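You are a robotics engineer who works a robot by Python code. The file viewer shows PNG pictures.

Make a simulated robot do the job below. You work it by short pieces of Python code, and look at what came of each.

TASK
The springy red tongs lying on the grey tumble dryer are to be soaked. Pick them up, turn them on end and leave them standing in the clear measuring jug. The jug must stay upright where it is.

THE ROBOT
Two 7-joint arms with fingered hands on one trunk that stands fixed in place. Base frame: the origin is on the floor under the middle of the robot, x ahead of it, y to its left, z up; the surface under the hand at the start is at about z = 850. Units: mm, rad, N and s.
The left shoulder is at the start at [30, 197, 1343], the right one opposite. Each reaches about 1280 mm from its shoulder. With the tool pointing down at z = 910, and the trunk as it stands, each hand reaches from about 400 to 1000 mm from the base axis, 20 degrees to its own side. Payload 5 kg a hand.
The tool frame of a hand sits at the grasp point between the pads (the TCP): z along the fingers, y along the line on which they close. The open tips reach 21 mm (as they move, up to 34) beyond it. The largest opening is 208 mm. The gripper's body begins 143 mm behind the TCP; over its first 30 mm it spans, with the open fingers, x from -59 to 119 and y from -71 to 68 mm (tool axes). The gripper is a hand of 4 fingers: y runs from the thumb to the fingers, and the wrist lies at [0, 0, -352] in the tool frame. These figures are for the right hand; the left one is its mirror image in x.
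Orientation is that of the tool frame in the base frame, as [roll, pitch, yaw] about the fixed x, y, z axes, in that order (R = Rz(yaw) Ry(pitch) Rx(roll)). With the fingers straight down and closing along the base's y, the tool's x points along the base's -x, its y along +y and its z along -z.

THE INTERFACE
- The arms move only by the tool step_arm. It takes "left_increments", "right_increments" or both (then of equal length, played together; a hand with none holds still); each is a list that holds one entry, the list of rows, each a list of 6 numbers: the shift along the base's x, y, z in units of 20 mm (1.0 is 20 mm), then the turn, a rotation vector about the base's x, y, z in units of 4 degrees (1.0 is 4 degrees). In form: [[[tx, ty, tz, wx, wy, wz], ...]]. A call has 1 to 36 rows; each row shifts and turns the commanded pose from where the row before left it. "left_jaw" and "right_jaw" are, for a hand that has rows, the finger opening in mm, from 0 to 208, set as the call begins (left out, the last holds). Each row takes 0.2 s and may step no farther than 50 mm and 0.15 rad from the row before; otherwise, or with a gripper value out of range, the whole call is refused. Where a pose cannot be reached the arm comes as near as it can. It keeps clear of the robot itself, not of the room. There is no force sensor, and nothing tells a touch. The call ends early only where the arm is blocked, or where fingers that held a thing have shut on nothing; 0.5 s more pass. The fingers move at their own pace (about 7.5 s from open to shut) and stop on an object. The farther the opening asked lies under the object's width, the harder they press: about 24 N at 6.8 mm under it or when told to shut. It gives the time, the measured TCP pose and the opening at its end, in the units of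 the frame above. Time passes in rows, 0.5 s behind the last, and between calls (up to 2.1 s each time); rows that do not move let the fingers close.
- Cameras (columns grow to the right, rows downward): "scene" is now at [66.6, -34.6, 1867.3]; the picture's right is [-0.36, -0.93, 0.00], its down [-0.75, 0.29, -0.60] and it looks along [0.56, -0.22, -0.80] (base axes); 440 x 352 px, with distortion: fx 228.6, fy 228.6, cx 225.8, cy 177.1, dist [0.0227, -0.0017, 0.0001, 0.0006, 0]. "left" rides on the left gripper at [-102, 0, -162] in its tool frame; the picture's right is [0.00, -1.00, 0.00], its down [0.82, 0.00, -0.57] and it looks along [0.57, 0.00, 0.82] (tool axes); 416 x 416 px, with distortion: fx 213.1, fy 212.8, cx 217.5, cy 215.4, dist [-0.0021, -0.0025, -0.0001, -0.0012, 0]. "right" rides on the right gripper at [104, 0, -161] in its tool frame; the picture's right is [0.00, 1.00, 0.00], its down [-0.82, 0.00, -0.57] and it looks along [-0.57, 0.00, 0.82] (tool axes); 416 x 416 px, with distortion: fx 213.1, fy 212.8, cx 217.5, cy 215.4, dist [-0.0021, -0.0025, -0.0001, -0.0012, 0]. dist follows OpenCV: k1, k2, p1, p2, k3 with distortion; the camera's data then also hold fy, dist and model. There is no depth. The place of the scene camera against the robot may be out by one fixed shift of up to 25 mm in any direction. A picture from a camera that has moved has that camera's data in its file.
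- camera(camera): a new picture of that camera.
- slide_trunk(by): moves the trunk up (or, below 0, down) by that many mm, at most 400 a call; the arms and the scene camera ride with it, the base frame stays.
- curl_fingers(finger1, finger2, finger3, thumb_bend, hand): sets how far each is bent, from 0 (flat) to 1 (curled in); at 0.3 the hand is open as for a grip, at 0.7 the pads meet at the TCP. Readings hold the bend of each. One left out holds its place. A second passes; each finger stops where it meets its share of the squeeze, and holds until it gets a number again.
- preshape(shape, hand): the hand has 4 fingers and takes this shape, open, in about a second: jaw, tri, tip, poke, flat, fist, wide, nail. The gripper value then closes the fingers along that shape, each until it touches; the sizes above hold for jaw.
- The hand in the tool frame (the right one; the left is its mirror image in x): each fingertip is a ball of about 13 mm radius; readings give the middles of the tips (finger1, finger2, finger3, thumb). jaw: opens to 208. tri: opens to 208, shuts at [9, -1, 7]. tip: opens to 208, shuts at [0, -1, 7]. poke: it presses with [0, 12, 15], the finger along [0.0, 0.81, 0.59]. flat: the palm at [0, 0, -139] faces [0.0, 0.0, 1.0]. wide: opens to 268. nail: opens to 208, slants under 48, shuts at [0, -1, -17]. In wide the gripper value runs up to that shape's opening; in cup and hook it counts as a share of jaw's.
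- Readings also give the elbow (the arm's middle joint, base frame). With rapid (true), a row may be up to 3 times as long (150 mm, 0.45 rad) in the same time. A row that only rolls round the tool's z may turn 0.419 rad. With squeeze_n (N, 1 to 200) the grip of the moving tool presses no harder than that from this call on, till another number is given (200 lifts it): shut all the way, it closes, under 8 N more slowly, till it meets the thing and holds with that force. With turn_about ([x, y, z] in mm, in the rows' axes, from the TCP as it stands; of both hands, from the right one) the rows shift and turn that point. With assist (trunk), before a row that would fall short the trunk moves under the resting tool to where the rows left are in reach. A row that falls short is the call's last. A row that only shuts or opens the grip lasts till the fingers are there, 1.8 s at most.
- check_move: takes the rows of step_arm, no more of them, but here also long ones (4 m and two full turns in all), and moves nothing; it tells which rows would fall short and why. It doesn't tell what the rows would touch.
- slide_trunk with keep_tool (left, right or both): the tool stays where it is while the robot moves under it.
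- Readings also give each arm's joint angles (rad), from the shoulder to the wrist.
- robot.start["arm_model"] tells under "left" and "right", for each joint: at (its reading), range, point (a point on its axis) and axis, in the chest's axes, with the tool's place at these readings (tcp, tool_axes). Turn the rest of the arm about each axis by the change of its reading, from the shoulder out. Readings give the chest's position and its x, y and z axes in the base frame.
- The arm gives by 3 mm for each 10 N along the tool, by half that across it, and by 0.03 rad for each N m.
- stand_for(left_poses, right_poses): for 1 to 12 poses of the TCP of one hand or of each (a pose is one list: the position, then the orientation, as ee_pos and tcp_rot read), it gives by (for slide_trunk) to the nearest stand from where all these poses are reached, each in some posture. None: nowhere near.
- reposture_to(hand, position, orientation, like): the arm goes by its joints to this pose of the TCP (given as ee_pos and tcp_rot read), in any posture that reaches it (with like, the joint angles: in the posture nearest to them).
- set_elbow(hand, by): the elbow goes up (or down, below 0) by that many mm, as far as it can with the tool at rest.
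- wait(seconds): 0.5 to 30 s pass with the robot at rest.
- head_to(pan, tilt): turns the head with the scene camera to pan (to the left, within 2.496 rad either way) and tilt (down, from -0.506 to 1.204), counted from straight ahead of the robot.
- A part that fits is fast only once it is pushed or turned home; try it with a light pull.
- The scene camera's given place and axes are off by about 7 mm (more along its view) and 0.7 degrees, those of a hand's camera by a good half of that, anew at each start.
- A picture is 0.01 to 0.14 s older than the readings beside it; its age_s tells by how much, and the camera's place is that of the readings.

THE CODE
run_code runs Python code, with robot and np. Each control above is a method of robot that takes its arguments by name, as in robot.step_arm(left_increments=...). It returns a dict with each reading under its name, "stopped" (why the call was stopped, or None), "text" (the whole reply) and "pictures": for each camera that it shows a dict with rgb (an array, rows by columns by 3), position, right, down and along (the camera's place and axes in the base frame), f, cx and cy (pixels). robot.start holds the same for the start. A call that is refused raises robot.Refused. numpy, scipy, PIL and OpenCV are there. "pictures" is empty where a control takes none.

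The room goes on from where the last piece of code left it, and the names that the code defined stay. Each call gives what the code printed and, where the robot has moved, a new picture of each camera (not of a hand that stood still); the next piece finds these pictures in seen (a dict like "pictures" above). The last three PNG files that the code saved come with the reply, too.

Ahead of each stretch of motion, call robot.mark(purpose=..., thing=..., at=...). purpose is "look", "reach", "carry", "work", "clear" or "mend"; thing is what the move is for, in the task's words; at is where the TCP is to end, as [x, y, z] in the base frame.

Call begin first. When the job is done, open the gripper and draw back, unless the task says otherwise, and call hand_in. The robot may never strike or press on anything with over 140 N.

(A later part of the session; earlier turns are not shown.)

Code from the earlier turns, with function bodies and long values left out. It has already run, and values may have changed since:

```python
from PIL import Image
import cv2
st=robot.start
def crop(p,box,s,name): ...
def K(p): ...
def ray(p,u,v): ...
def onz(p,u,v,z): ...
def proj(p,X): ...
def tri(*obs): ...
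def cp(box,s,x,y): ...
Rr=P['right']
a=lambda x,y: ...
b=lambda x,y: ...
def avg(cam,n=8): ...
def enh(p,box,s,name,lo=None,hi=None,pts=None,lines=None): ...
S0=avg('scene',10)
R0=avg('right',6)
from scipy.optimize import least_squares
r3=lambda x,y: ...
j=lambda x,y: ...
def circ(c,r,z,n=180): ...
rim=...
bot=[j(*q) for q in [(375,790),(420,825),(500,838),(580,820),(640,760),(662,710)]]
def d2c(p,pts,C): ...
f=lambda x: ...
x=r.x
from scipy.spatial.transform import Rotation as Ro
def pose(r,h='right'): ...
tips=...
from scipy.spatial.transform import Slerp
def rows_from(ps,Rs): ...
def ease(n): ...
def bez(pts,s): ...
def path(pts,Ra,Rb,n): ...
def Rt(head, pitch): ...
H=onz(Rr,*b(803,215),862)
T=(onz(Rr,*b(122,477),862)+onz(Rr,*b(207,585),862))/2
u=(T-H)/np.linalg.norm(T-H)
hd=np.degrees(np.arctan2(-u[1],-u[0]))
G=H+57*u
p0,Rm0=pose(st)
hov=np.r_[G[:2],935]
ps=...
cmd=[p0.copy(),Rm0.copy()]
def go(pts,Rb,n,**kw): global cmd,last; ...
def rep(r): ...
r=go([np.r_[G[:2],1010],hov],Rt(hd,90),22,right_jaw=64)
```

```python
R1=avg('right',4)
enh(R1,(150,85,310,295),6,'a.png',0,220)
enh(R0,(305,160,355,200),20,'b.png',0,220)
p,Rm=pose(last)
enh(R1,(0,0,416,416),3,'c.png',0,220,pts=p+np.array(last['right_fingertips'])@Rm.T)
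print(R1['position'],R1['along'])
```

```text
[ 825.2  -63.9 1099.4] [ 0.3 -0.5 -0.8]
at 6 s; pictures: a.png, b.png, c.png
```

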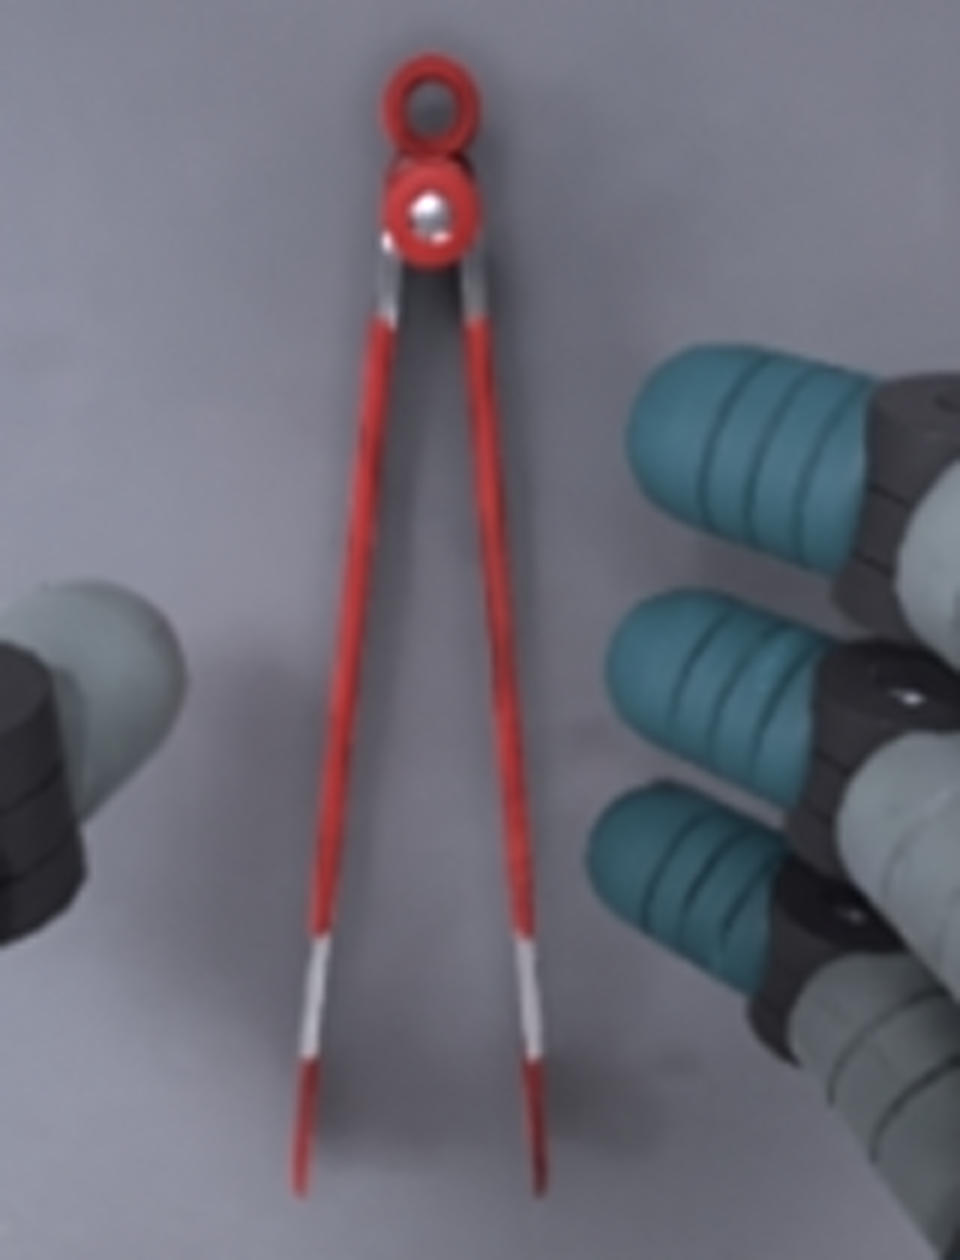

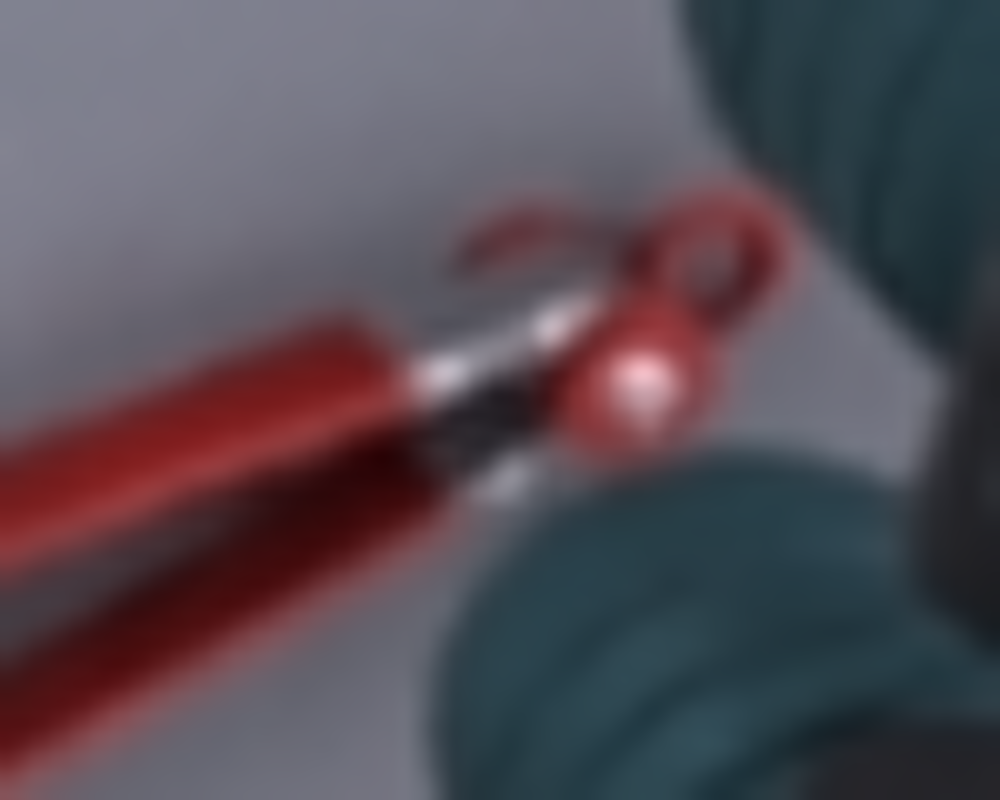

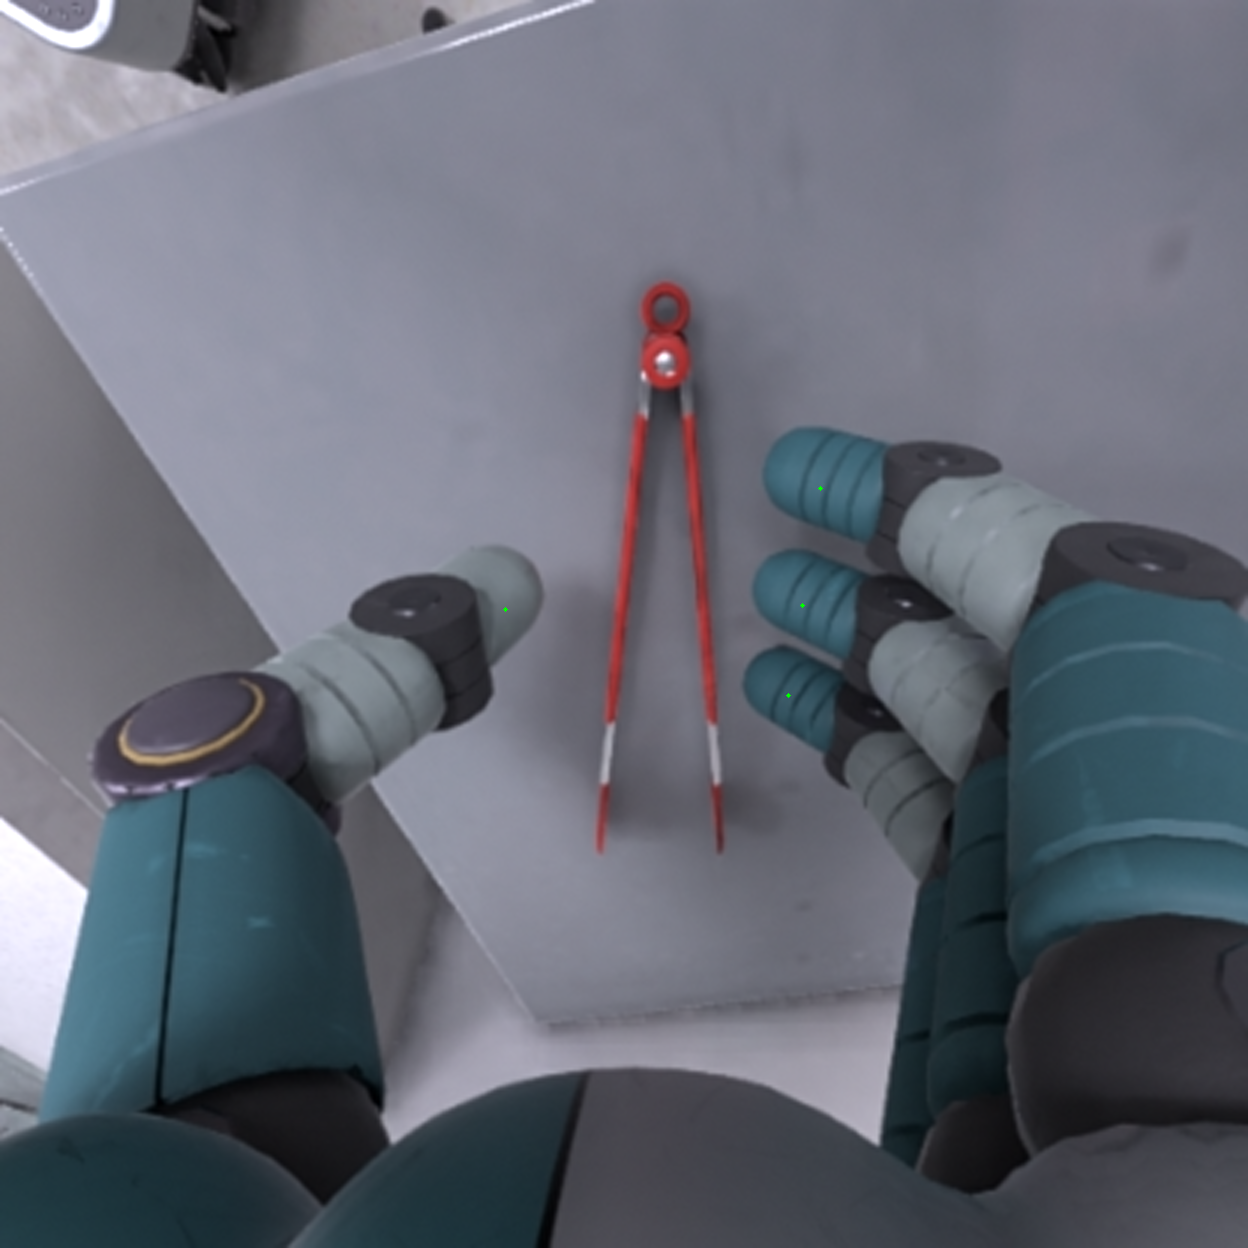

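```python
c6=lambda x,y:cp((150,85),6,x,y); c20=lambda x,y:cp((305,160),20,x,y)
st1=last
def corr(p,x):
    q=dict(p);M=np.array([p['right'],p['down'],p['along']]).T
    q['position']=np.array(p['position'])+M@x[:3]
    M2=M@Ro.from_rotvec(np.radians(x[3:6])).as_matrix()
    q['right'],q['down'],q['along']=M2.T; return q
def ft(r): p,Rm=pose(r); return p+np.array(r['right_fingertips'])@Rm.T
f1=np.array([c6(722,440),c6(692,674),c6(665,858),c6(92,674)]);f0=np.array([r3(1070,474),r3(1027,590),r3(991,686),r3(260,594)])
C=dict(cap=(c20(635,382),c6(431,215)),ring=(c20(715,260),c6(431,105)),tR=(b(122,477),c6(300,1196)),tL=(b(207,587),c6(540,1196)),
 sR=(b(250,427),c6(310,1058)),sL=(b(320,522),c6(532,1058)),BR=(r3(392,712),r3(541,1022)),sp=(r3(659,779),r3(856,956)))
C.pop('sp')
names=list(C)
def res(x):
    A,B=corr(R0,x),corr(R1,x);X=x[6:].reshape(-1,3);o=[x[:3]/3,x[3:6]/0.35]
    o+=[(proj(A,ft(st))-f0).ravel()/1.2,(proj(B,ft(st1))-f1).ravel()/0.8]
    o+=[(proj(A,X)-np.array([C[n][0] for n in names])).ravel()/0.6,(proj(B,X)-np.array([C[n][1] for n in names])).ravel()/0.6]
    return np.concatenate(o)
X0=np.array([tri((R0,*C[n][0]),(R1,*C[n][1]))[0] for n in names]);print(X0)
s=least_squares(res,np.r_[np.zeros(6),X0.ravel()]);cx_=s.x[:6];print(np.round(cx_,2).tolist(),s.fun)
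XX=dict(zip(names,s.x[6:].reshape(-1,3)))
p,Rm=pose(st1)
for n in names: print(n,XX[n],Rm.T@(XX[n]-p))
A,B=corr(R0,cx_),corr(R1,cx_)
for q in [(372,320),(490,320),(310,935),(535,935)]: print(Rm.T@(onz(B,*c6(*q),XX['ring'][2])-p))
for z in (845,850,855): print(z,onz(A,*c20(530,280),z))
for n,q in dict(FR=(950,146),BR=(392,712),BL=(802,968)).items(): print(n,onz(A,*r3(*q),850))
```

```text
[[ 851.7 -100.1  870.4]
 [ 843.9  -87.7  856.9]
 [ 961.1 -342.   864.3]
 [1019.9 -305.7  863.3]
 [ 936.7 -292.4  863.4]
 [ 985.4 -260.7  862.7]
 [1037.  -580.7  844. ]]
[3.64, 3.12, 1.45, -0.3, -0.38, -0.32] [ 1.2  1.   0.5 -0.8 -1.1 -0.9  0.1 -1.  -0.9  0.2 -0.9 -1.  -0.7 -0.1
  1.3 -0.7  0.2  0.2  0.1  0.3  0.4  1.2  0.5 -1.   0.7 -1.1 -0.1  1.1
 -0.   1.  -0.   0.1 -0.1  1.  -0.1  2.6  0.3  0.4  0.3  0.5 -0.5 -0.6
 -0.4 -0.5 -0.1 -0.1 -0.4 -0.5 -1.4 -1.7]
cap [ 854.7 -102.3  873.8] [54.6  5.3 63.5]
ring [846.9 -90.2 860.3] [69.1  5.3 77. ]
tR [ 964.  -341.8  869.9] [-206.1  -30.8   68.2]
tL [1022.3 -305.7  868.6] [-206.9   37.7   69. ]
sR [ 939.6 -292.5  868.6] [-151.4  -25.1   69.4]
sL [ 988.  -261.2  867.9] [-151.    32.6   69.7]
BR [1039.6 -578.6  851.8] [-446.4  -94.    87.2]
[34.3 -5.4 77.1]
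[34.4 16.1 77. ]
[-115.9  -23.9   77.5]
[-115.4   32.4   77.2]
845 [ 857.5 -100.5  845. ]
850 [ 855.3 -103.3  850. ]
855 [ 853.1 -106.1  855. ]
FR [ 642.7 -189.9  850. ]
BR [1035.8 -578.2  850. ]
BL [1460.  -161.9  850. ]
at 6 s; pictures: none, as the robot has not moved
```

```python
d=4.3*Rm[:,1]; d[2]=873.0-p[2]
tgt=cmd[0]+d
robot.mark(purpose="reach",thing="red tongs",at=[float(v) for v in p+d])
r=go([tgt+np.array([0,0,25.]),tgt],cmd[1],8)
if r['stopped'] is None and abs(r['right_ee_pos'][2]-873)<2.5:
    r=robot.step_arm(right_increments=[[[0]*6]*2],right_jaw=0);last=r;rep(r)
```

```text
stopped None
time 7.4
right_ee_pos [881.6, -147.7, 872.9]
right_tcp_rot [-3.134, 0.0, 2.137]
right_gripper_width 64.8
right_shape jaw
right_bend [0.58, 0.58, 0.58, 0.58]
right_fingertips [[37.5, 45.4, 7.8], [-0.2, 45.3, 8.0], [-36.4, 45.2, 8.0], [-0.4, -46.6, 6.7]]
right_joint angles [-0.077, 1.258, -0.152, 0.955, -0.255, 0.958, -0.386]
right_elbow [498.5, -205.9, 1453.8]
right joints allow a turn about the tool's z of [3.84, -2.793]
chest position [7.4, 0.1, 1340.5]
stopped None
time 10.5
right_ee_pos [882.6, -148.2, 872.7]
right_tcp_rot [-3.134, -0.002, 2.137]
right_gripper_width 19.9
right_shape jaw
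right_bend [0.69, 0.68, 0.66, 0.67]
right_fingertips [[37.3, 16.0, 6.7], [-0.8, 19.4, 6.7], [-37.4, 24.0, 6.7], [0.3, -18.2, 2.6]]
right_joint angles [-0.077, 1.258, -0.152, 0.956, -0.255, 0.956, -0.387]
right_elbow [499.6, -206.2, 1451.7]
right joints allow a turn about the tool's z of [3.84, -2.793]
chest position [7.4, 0.0, 1340.4]
at 11 s; pictures: scene, right
```

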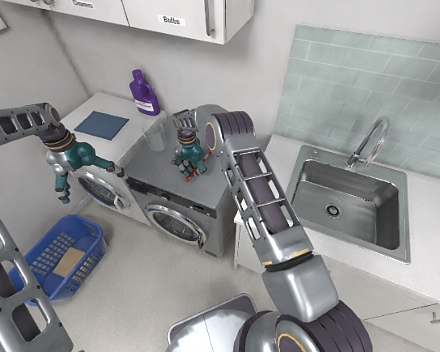

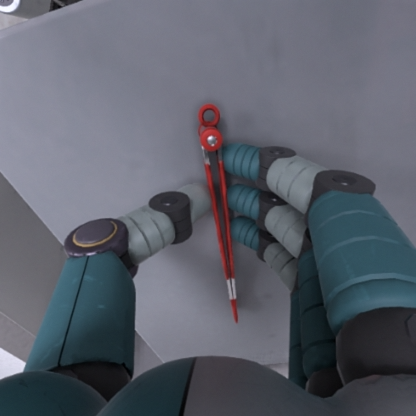

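```python
R2=corr(avg('right',4),cx_);st2=last
enh(R2,(150,90,290,335),5,'a.png',0,220,pts=ft(last))
rr=robot.camera(camera='right');rep(rr)
```

```text
stopped None
at 11 s; pictures: a.png
```

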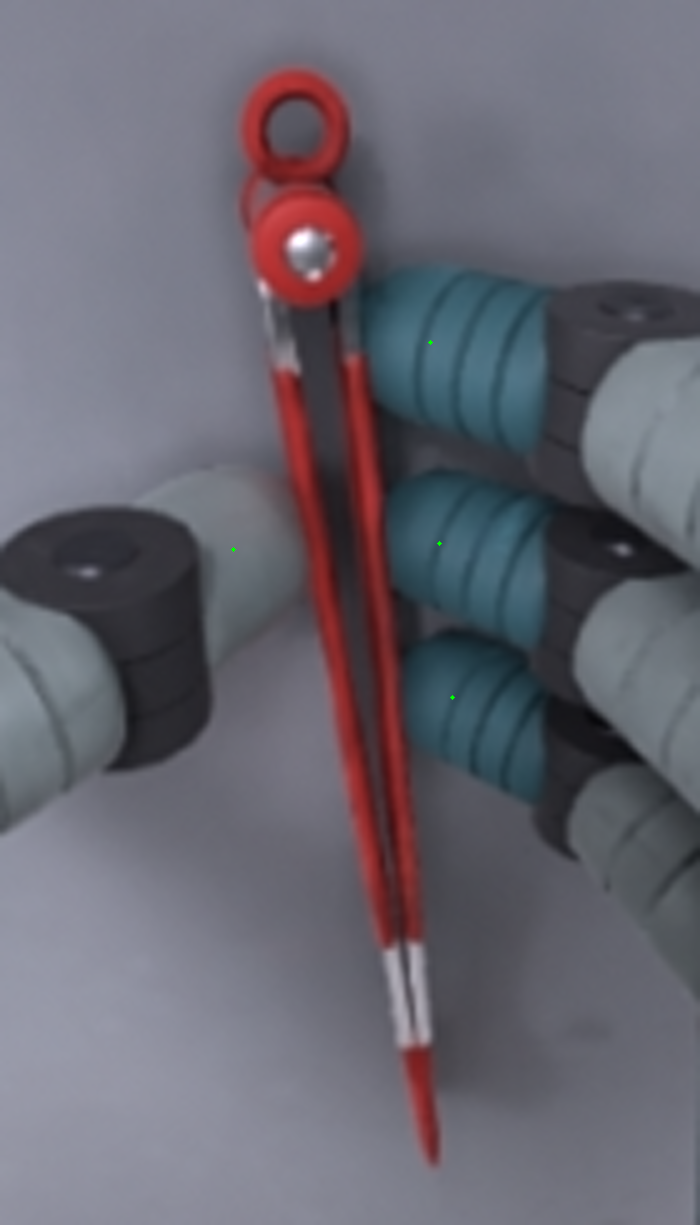

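```python
c5=lambda x,y:cp((150,90),5,x,y)
p,Rm=pose(last)
for n,q,z in [('ring',(296,125),861),('cap',(308,248),874),('tip',(434,1166),863),('s',(416,1046),863)]:
    print(n,Rm.T@(onz(R2,*c5(*q),z)-p))
robot.mark(purpose="carry",thing="red tongs",at=[1190.,25.,1062.])
r=go([cmd[0]+np.array([0,0,70.])],cmd[1],7)
R3=corr(avg('right',2),cx_)
enh(R3,(150,90,290,335),5,'a.png',0,220,pts=ft(last))
```

```text
ring [69.2 -5.3 11.9]
cap [54.7 -3.4 -1.2]
tip [-224.    29.4    9. ]
s [-161.8   21.4    9.2]
stopped stopped in row 7 (right hand): the held thing left the tool; the commanded pose is now the measured one
time 12.4
right_ee_pos [881.4, -148.9, 942.3]
right_tcp_rot [-3.138, 0.0, 2.138]
right_gripper_width 3.8
right_shape jaw
right_bend [0.71, 0.69, 0.69, 0.71]
right_fingertips [[37.0, 7.9, 8.5], [0.2, 16.0, 8.0], [-37.1, 17.3, 8.1], [-0.1, -12.3, 3.7]]
right_joint angles [-0.105, 1.162, -0.148, 1.0, -0.255, 1.012, -0.384]
right_elbow [484.6, -210.8, 1497.3]
right joints allow a turn about the tool's z of [3.84, -2.793]
chest position [7.3, 0.0, 1340.4]
at 12 s; pictures: scene, right, a.png
```

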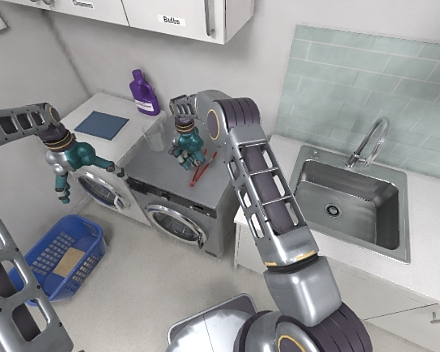

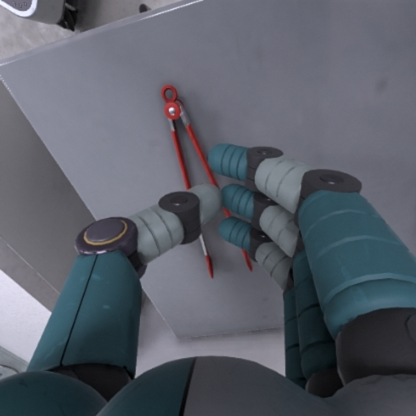

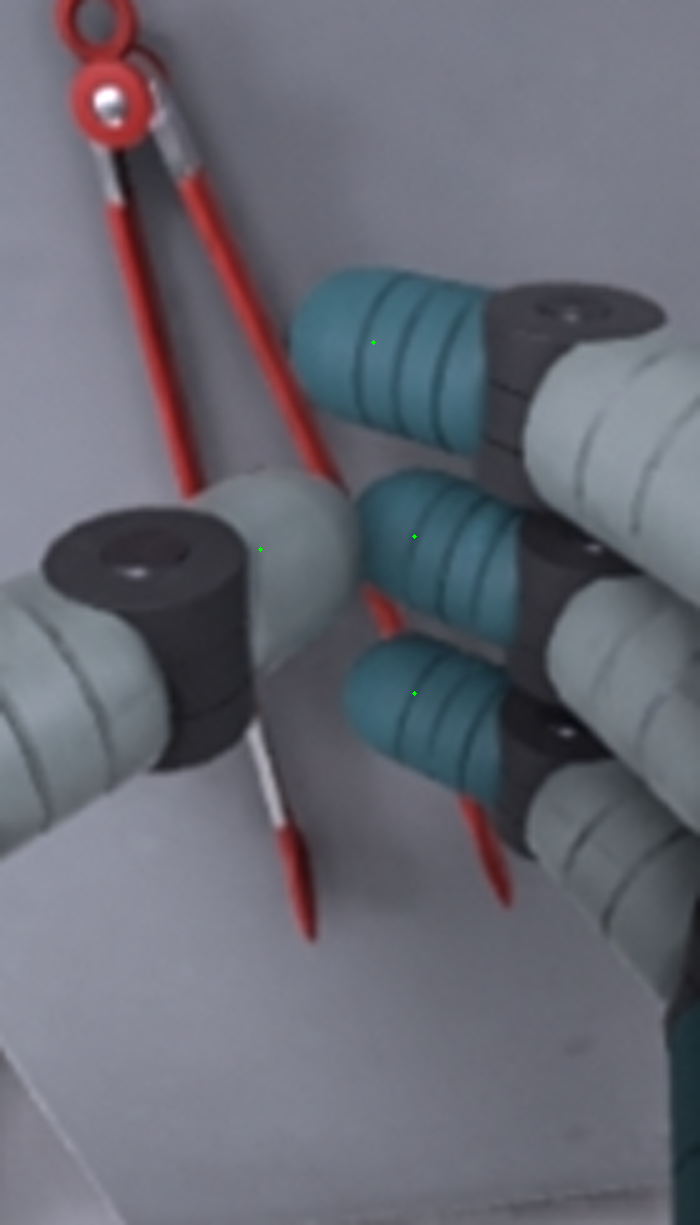

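```python
st3=last
R3raw=avg('right',10)
def uncorr(q,x):
    p=dict(q);M2=np.array([q['right'],q['down'],q['along']]).T
    M=M2@Ro.from_rotvec(np.radians(x[3:6])).as_matrix().T
    p['right'],p['down'],p['along']=M.T;p['position']=q['position']-M@x[:3];return p
R2raw=uncorr(R2,cx_)
def ortho(p,z,x0=600,x1=1300,y0=-620,y1=100,s=1.0):
    xs=np.arange(x0,x1,s);ys=np.arange(y0,y1,s)
    Xg,Yg=np.meshgrid(xs,ys,indexing='ij')
    Wp=np.c_[Xg.ravel(),Yg.ravel(),np.full(Xg.size,z)]
    uv=proj(p,Wp).reshape(len(xs),len(ys),2).astype(np.float32)
    return cv2.remap(np.array(p['rgb'],np.float32),uv[...,0],uv[...,1],cv2.INTER_CUBIC)
def hp(A):
    g=A.mean(2);return cv2.GaussianBlur(g,(0,0),1.5)-cv2.GaussianBlur(g,(0,0),10)
O=[np.clip(128+hp(ortho(corr(q,cx_),850))*25,0,255).astype(np.uint8) for q in (R0,R1,R2raw,R3raw)]
Image.fromarray(np.vstack([np.hstack(O[:2]),np.hstack(O[2:])])).save('a.png')
enh(R3raw,(140,75,290,290),6,'b.png',0,220)
enh(R0,(210,160,350,250),10,'c.png',0,200)
```

```text
at 12 s; pictures: a.png, b.png, c.png
```

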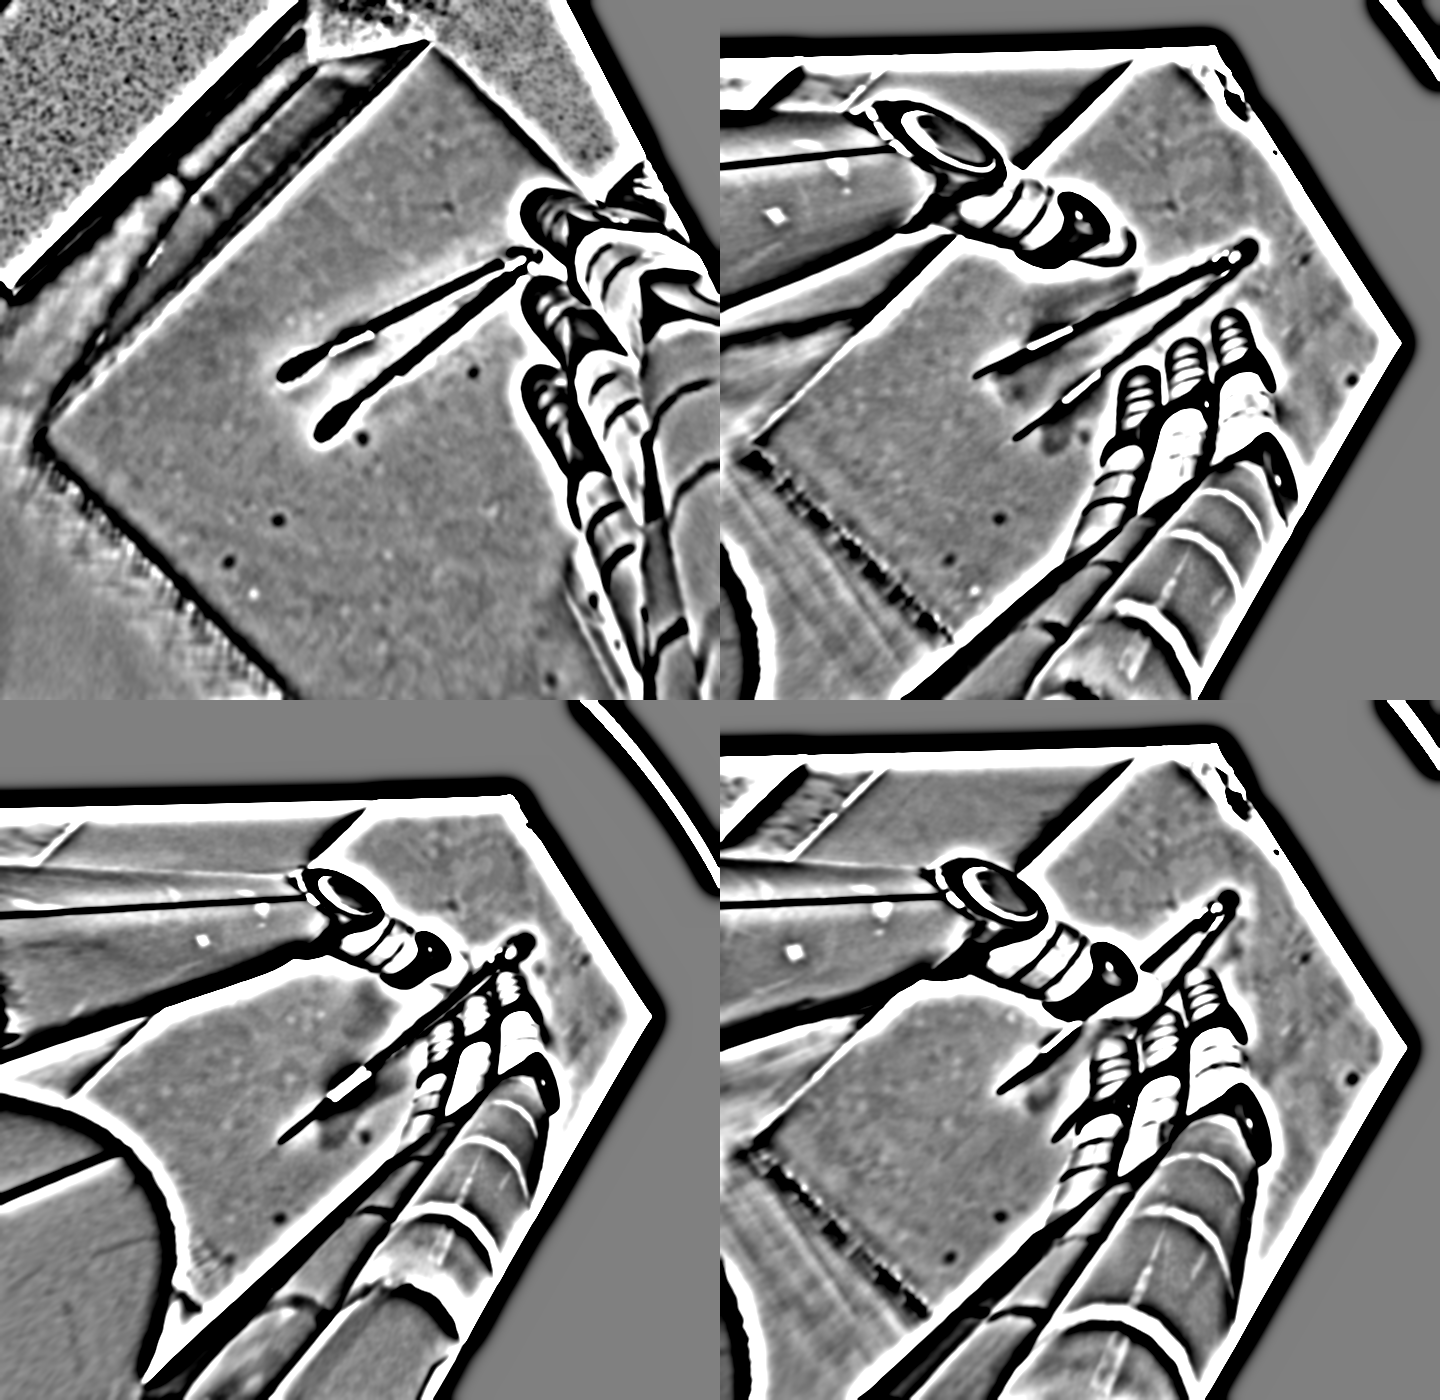

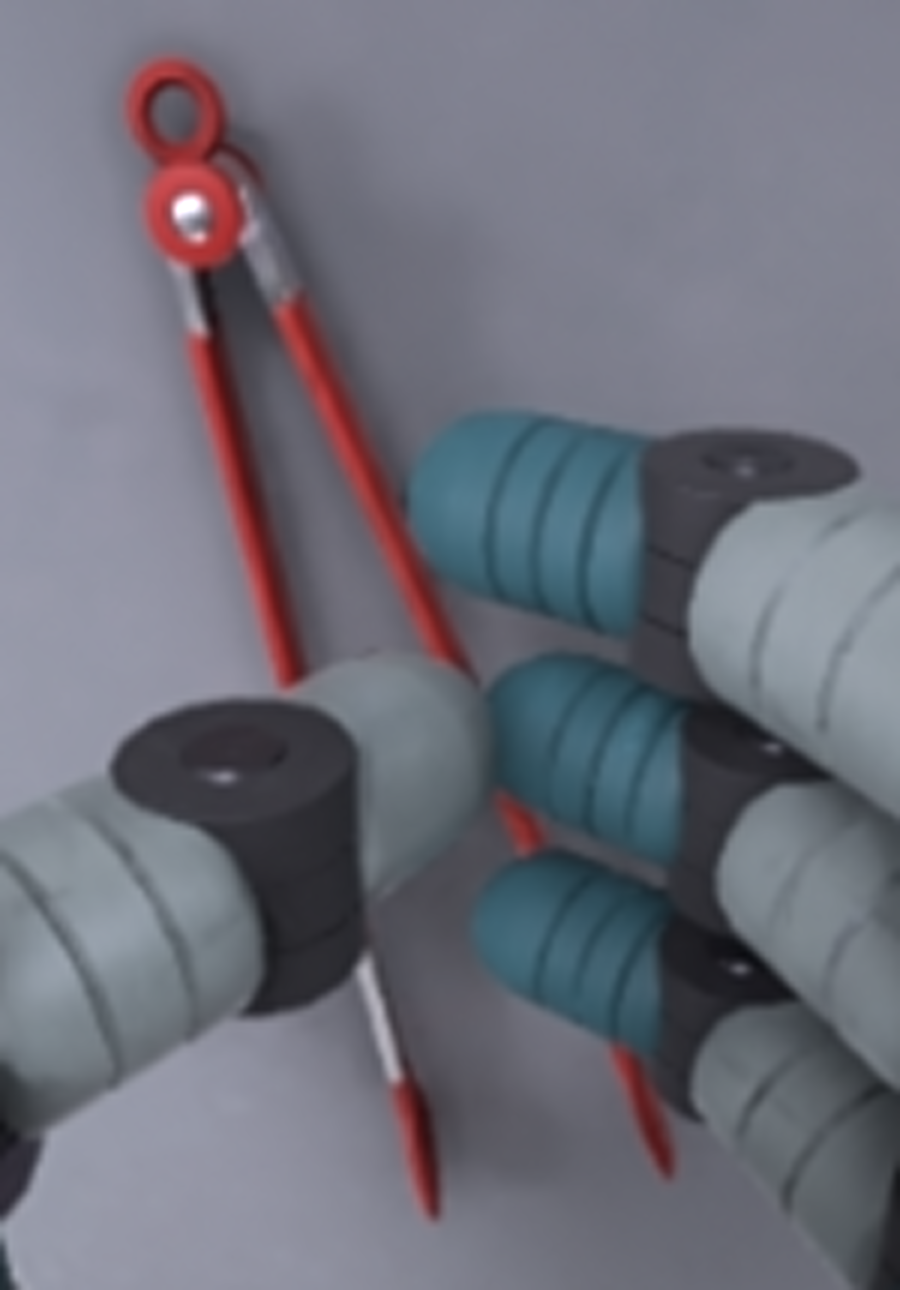

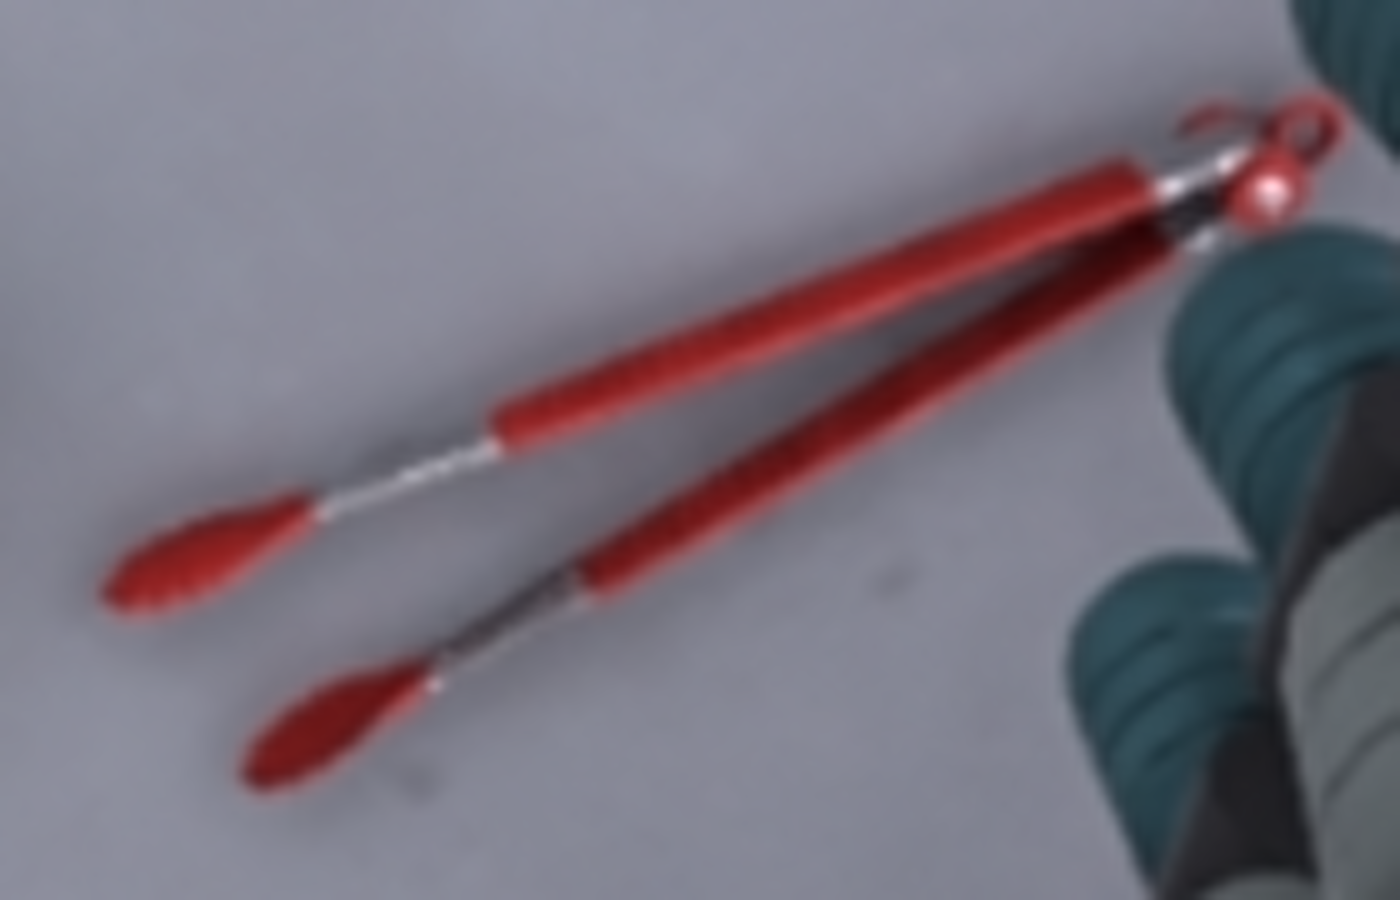

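```python
raws=[R0,R1,R2raw,R3raw];sts=[st,st1,st2,st3]
Hs=[]
for q in raws:
    g=ortho(corr(q,cx_),850).mean(2);Hs.append(cv2.GaussianBlur(g,(0,0),2.5)-cv2.GaussianBlur(g,(0,0),7))
spots=dict(A=((279,519),-1,[0,1,2,3]),B=((229,560),-1,[0,1,3]),C=((254,592),1,[0,1]),D=((363,438),-1,[0,1,2]),E=((449,206),-1,[0,1,2,3]),F=((586,258),-1,[1,2,3]),G=((632,380),-1,[1,3]),H=((398,103),-1,[0,1,3]))
obs=[]
for k,(n,((c,r_),sg,ims)) in enumerate(spots.items()):
    out=[]
    for i in ims:
        W=sg*Hs[i][r_-7:r_+8,c-7:c+8];W=np.clip(W-0.5*W.max(),0,None);yy,xx=np.mgrid[-7:8,-7:8]
        rr_,cc=r_+(W*yy).sum()/W.sum(),c+(W*xx).sum()/W.sum();out.append((round(cc,1),round(rr_,1)))
        obs.append((i,k,proj(corr(raws[i],cx_),[600+rr_,-620+cc,850])[0]))
    print(n,np.array(out).tolist())
ns=len(spots)
def cams(x): return [corr(corr(raws[i],x[:6]),x[7+6*i:13+6*i]) for i in range(4)]
def res(x):
    cs=cams(x);Sx=x[31:].reshape(-1,2);o=[x[:3]/3,x[3:6]/0.35]
    for i in range(4): o+=[x[7+6*i:10+6*i]/0.5,x[10+6*i:13+6*i]/0.08]
    o+=[(proj(cs[0],ft(st))-f0).ravel()/1.2,(proj(cs[1],ft(st1))-f1).ravel()/0.8]
    for i,k,uv in obs: o.append((proj(cs[i],np.r_[Sx[k],x[6]])[0]-uv)/0.4)
    return np.concatenate(o)
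x0=np.r_[cx_,850,np.zeros(24),np.array([[600+v[0][1],-620+v[0][0]] for v in spots.values()]).ravel()]
s=least_squares(res,x0,loss='soft_l1');cov=np.linalg.inv(s.jac.T@s.jac)
print(np.round(s.x[:7],2).tolist(),np.round(np.sqrt(np.diag(cov))[:7],2).tolist(),s.cost)
cs=cams(s.x);cx2=s.x[:6];ZT=s.x[6]
for n in names: print(n,tri((cs[0],*C[n][0]),(cs[1],*C[n][1])))
# profile of the near arm, seen from the side in the first picture
a0=onz(cs[1],*c6(384,320),863);a1=onz(cs[1],*c6(300,1196),866)
e=(a1-a0);e[2]=0;e/=np.linalg.norm(e)
ss=np.arange(-50,270,0.25);zs=np.arange(890,835,-0.25)
Wp=np.array([[np.r_[(a0+e*t)[:2],z] for t in ss] for z in zs]).reshape(-1,3)
uv=proj(cs[0],Wp).reshape(len(zs),len(ss),2).astype(np.float32)
A=np.clip(cv2.remap(np.array(R0['rgb'],np.float32),uv[...,0],uv[...,1],cv2.INTER_CUBIC)*1.3,0,255).astype(np.uint8)
for z in (850,860,870,880): A[int((890-z)*4),::4]=(255,255,0)
Image.fromarray(A).save('a.png')
```

```text
A [[277.7, 520.3], [279.0, 518.6], [279.4, 518.3], [280.1, 516.3]]
B [[228.5, 561.7], [229.0, 559.5], [229.6, 557.2]]
C [[253.3, 593.5], [254.5, 590.3]]
D [[362.0, 438.0], [364.7, 437.0], [365.2, 436.9]]
E [[448.0, 206.2], [450.4, 204.9], [451.6, 205.0], [450.6, 203.5]]
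F [[584.6, 258.8], [585.2, 259.0], [584.9, 257.7]]
G [[632.1, 380.1], [632.0, 378.7]]
H [[400.9, 103.0], [403.5, 101.4], [396.0, 110.0]]
[2.51, 4.24, 1.29, -0.0, -0.08, -0.32, 847.89] [0.88, 0.71, 0.95, 0.17, 0.18, 0.24, 1.41] 48.73711685104588
cap (array([ 854.1, -101.7,  874.5]), [0.1, 0.1])
ring (array([846.4, -89.6, 861. ]), [0.0, 0.0])
tR (array([ 963.8, -340.7,  868.2]), [1.8, 1.8])
tL (array([1021.8, -304.3,  867.3]), [1.8, 1.8])
sR (array([ 939.3, -291.5,  867.5]), [0.9, 0.9])
sL (array([ 987.2, -259.9,  866.9]), [1.8, 1.8])
BR (array([1041.1, -578.6,  847.4]), [4.2, 4.2])
at 12 s; pictures: a.png
```

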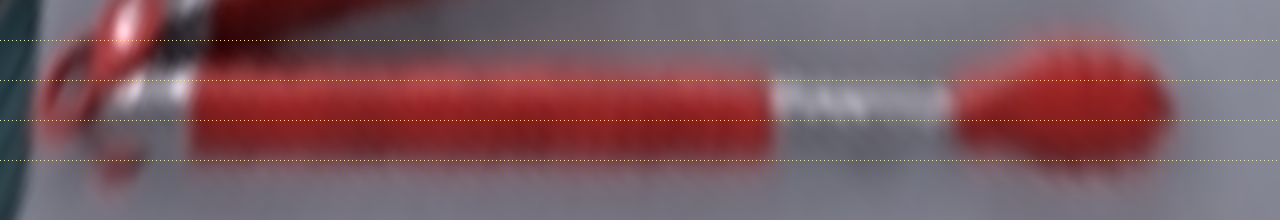

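```python
c3=lambda x,y:cp((140,75),6,x,y);B=cs[3]
Hn=onz(B,*c3(195,213),874.5);t1=onz(B,*c3(435,1220),867.5);t2=onz(B,*c3(670,1178),867.5)
s1=onz(B,*c3(203,335),868);s2=onz(B,*c3(285,302),868)
print(Hn,t1,t2,np.linalg.norm(t1-t2),np.linalg.norm(((t1+t2)/2-Hn)[:2]))
u=((t1+t2)/2-Hn)*[1,1,0];u/=np.linalg.norm(u)
ang=lambda v:np.degrees(np.arctan2(-v[1],-v[0]))
print(ang(u),ang(t1-s1),ang(t2-s2))
hd=ang(u)+6.3
G=Hn+84*u;G[2]=868.0;print(G,hd)
cmd=list(pose(st3))
rows=path([cmd[0],np.r_[G[:2],945],np.r_[G[:2],920],G],cmd[1],Rt(hd,90),17)
t=robot.check_move(right_increments=[rows])['text'];print(t)
if t.startswith('every row'):
    robot.mark(purpose="mend",thing="red tongs",at=[float(v) for v in G])
    r=go([np.r_[G[:2],945],np.r_[G[:2],920],G],Rt(hd,90),17,right_jaw=56)
    R4=corr(avg('right',3),cx2);st4=last
    enh(R4,(150,50,290,335),5,'a.png',0,220,pts=ft(last))
```

```text
[ 811.1 -118.   874.5] [ 982.1 -321.6  867.5] [1027.7 -270.7  867.5] 68.32783196933511 263.20003705725003
137.40352965595966 131.1995530551413 143.4112186618559
[ 873.  -174.8  868. ] 143.70352965595967
every row is in reach
right fingertips at the last pose, as now bent (base frame): [[849.0, -145.0, 860.0], [883.0, -162.0, 860.0], [913.0, -183.0, 860.0], [866.0, -184.0, 864.0]]
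stopped None
time 16.2
right_ee_pos [875.2, -174.8, 873.2]
right_tcp_rot [-3.141, 0.0, 2.505]
right_gripper_width 57.1
right_shape jaw
right_bend [0.6, 0.6, 0.6, 0.59]
right_fingertips [[37.1, 39.7, 7.7], [0.0, 39.8, 8.1], [-36.4, 40.1, 8.4], [0.3, -44.0, 5.1]]
right_joint angles [-0.019, 1.222, -0.084, 1.012, -0.344, 0.93, -0.735]
right_elbow [494.6, -234.2, 1463.1]
right joints allow a turn about the tool's z of [4.189, -2.443]
chest position [5.4, 0.8, 1341.8]
at 16 s; pictures: scene, right, a.png
```

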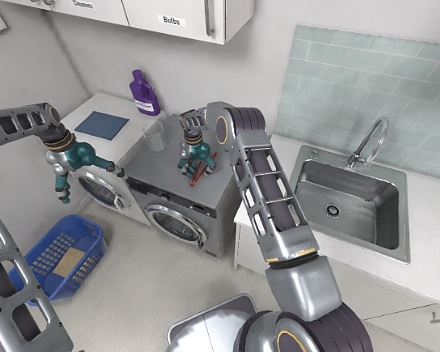

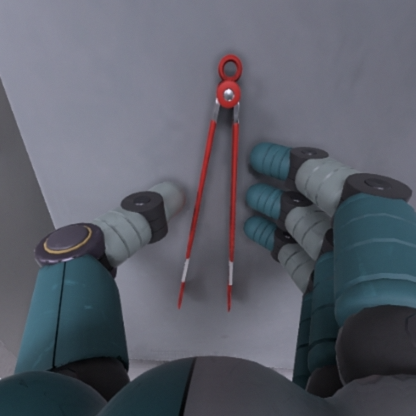

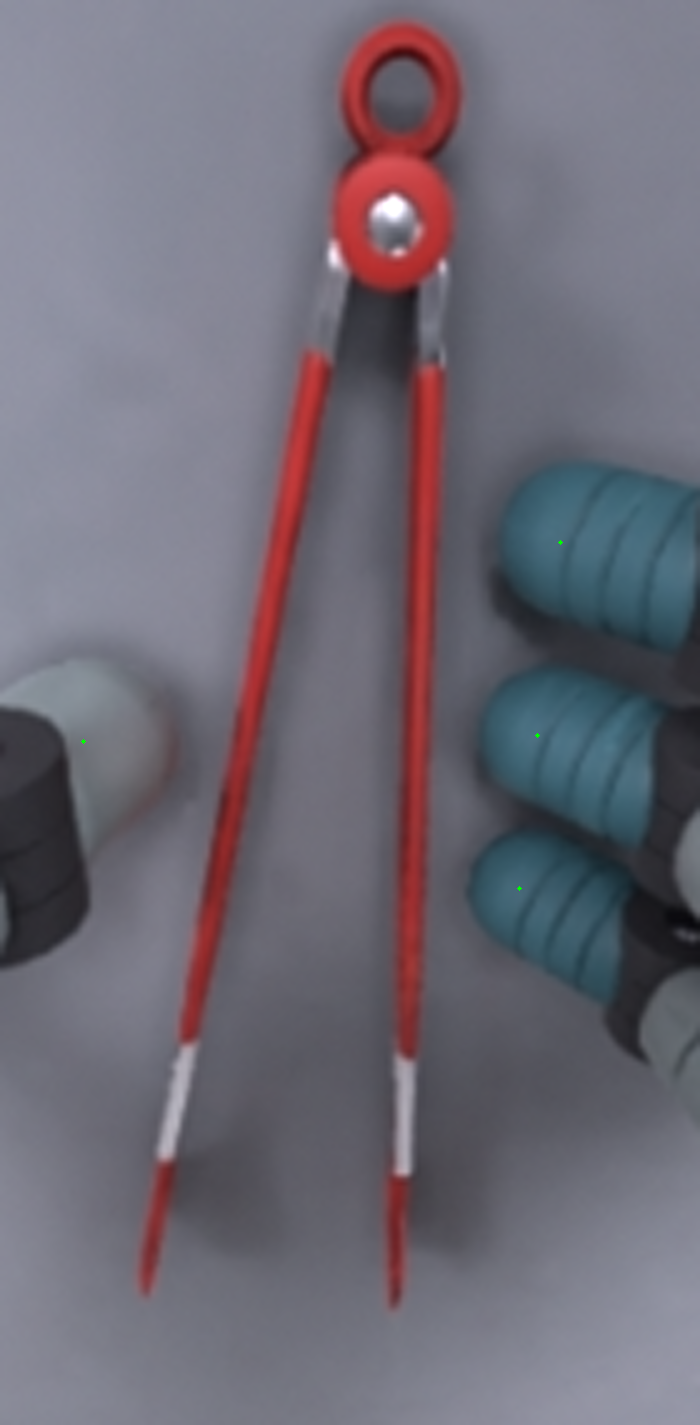

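```python
R4raw=avg('right',10)
print([q['position'] for q in raws+[R4raw]],[q['position'] for q in cs])
print(st2['chest axes'],st3['chest axes'],st4['chest axes'])
g=ortho(corr(R4raw,cx_),850).mean(2);H4=cv2.GaussianBlur(g,(0,0),2.5)-cv2.GaussianBlur(g,(0,0),7)
Image.fromarray(np.hstack([np.clip(128+hp(ortho(corr(q,cx2),ZT))*25,0,255).astype(np.uint8) for q in (R2raw,R4raw)])).save('a.png')
c4=lambda x,y:cp((150,50),5,x,y)
Xs=[Hn,onz(B,*c3(175,109),861),t1,t2,s1,s2,onz(B,*c3(403,1082),868)]
us=[c4(393,221),c4(401,92),c4(145,1297),c4(394,1310),c4(318,352),c4(430,366),c4(167,1161)]
Sx=s.x[31:].reshape(-1,2)
for k,(n,((c,r_),sg,ims)) in enumerate(spots.items()):
    if n not in 'F': continue
    W=sg*H4[r_-7:r_+8,c-7:c+8];W=np.clip(W-0.5*W.max(),0,None);yy,xx=np.mgrid[-7:8,-7:8]
    rr_,cc=r_+(W*yy).sum()/W.sum(),c+(W*xx).sum()/W.sum();print(n,cc,rr_)
q4=corr(R4raw,cx2)
o=least_squares(lambda x:np.r_[(proj(corr(q4,x),Xs)-np.array(us)).ravel()/0.4,x[3:]/0.3],np.zeros(6));print(o.x,o.fun,corr(q4,o.x)['position'],q4['position'])
# forward kinematics
def fk(r):
    m=st['arm_model']['right'];q=np.array(r['right_joint angles'])-np.array(m['at'])
    p=np.array(m['tcp'],float);A=np.array(m['tool_axes']).T
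    for i in range(6,-1,-1):
        Rj=Ro.from_rotvec(np.array(m['axis'][i])*q[i]).as_matrix();pt=np.array(m['point'][i]);p=pt+Rj@(p-pt);A=Rj@A
    Cx=np.array(r['chest axes']).T;return np.array(r['chest position'])+Cx@p
for r_ in sts+[st4]: print(fk(r_),r_['right_ee_pos'])
enh(R4raw,(110,130,310,260),7,'b.png',20,200)
enh(R2raw,(110,130,310,260),7,'c.png',20,200)
```

```text
[array([ 662.3, -346.8, 1276.2]), array([ 825.2,  -63.9, 1099.4]), array([ 827.7,  -61.4, 1035.3]), array([ 826.9,  -61.2, 1104.9]), array([ 792.9, -112.1, 1036. ])] [array([ 666.4, -344.6, 1277.5]), array([ 829.7,  -66.1, 1100.6]), array([ 832. ,  -63.7, 1036.6]), array([ 831.8,  -63.3, 1106.6])]
[[1.0, 0.0, -0.0055], [0.0, 1.0, -0.0005], [0.0055, 0.0005, 1.0]] [[1.0, 0.0, -0.0054], [0.0, 1.0, -0.0005], [0.0054, 0.0005, 1.0]] [[1.0, 0.0, -0.0046], [0.0, 1.0, -0.0006], [0.0046, 0.0006, 1.0]]
F 586.0086808493594 260.7156231589453
[-2.   0.5  0.9  0.6 -0.2  0.1] [-0.8 -0.5 -1.1 -1.  -1.1 -1.7 -2.4 -1.1  1.9  3.8  0.4 -2.3  2.6  2.8
  1.9 -0.7  0.2] [ 797.3 -114.8 1037. ] [ 797.8 -112.6 1037.4]
[ 760.  -344.8 1119. ] [764.5, -346.7, 1114.1]
[ 875.  -151.5  943. ] [879.8, -150.9, 937.5]
[ 879.2 -149.1  879.5] [882.6, -148.2, 872.7]
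[ 878.  -149.   947.8] [881.4, -148.9, 942.3]
[ 869.3 -174.3  879.1] [875.2, -174.8, 873.2]
at 16 s; pictures: a.png, b.png, c.png
```

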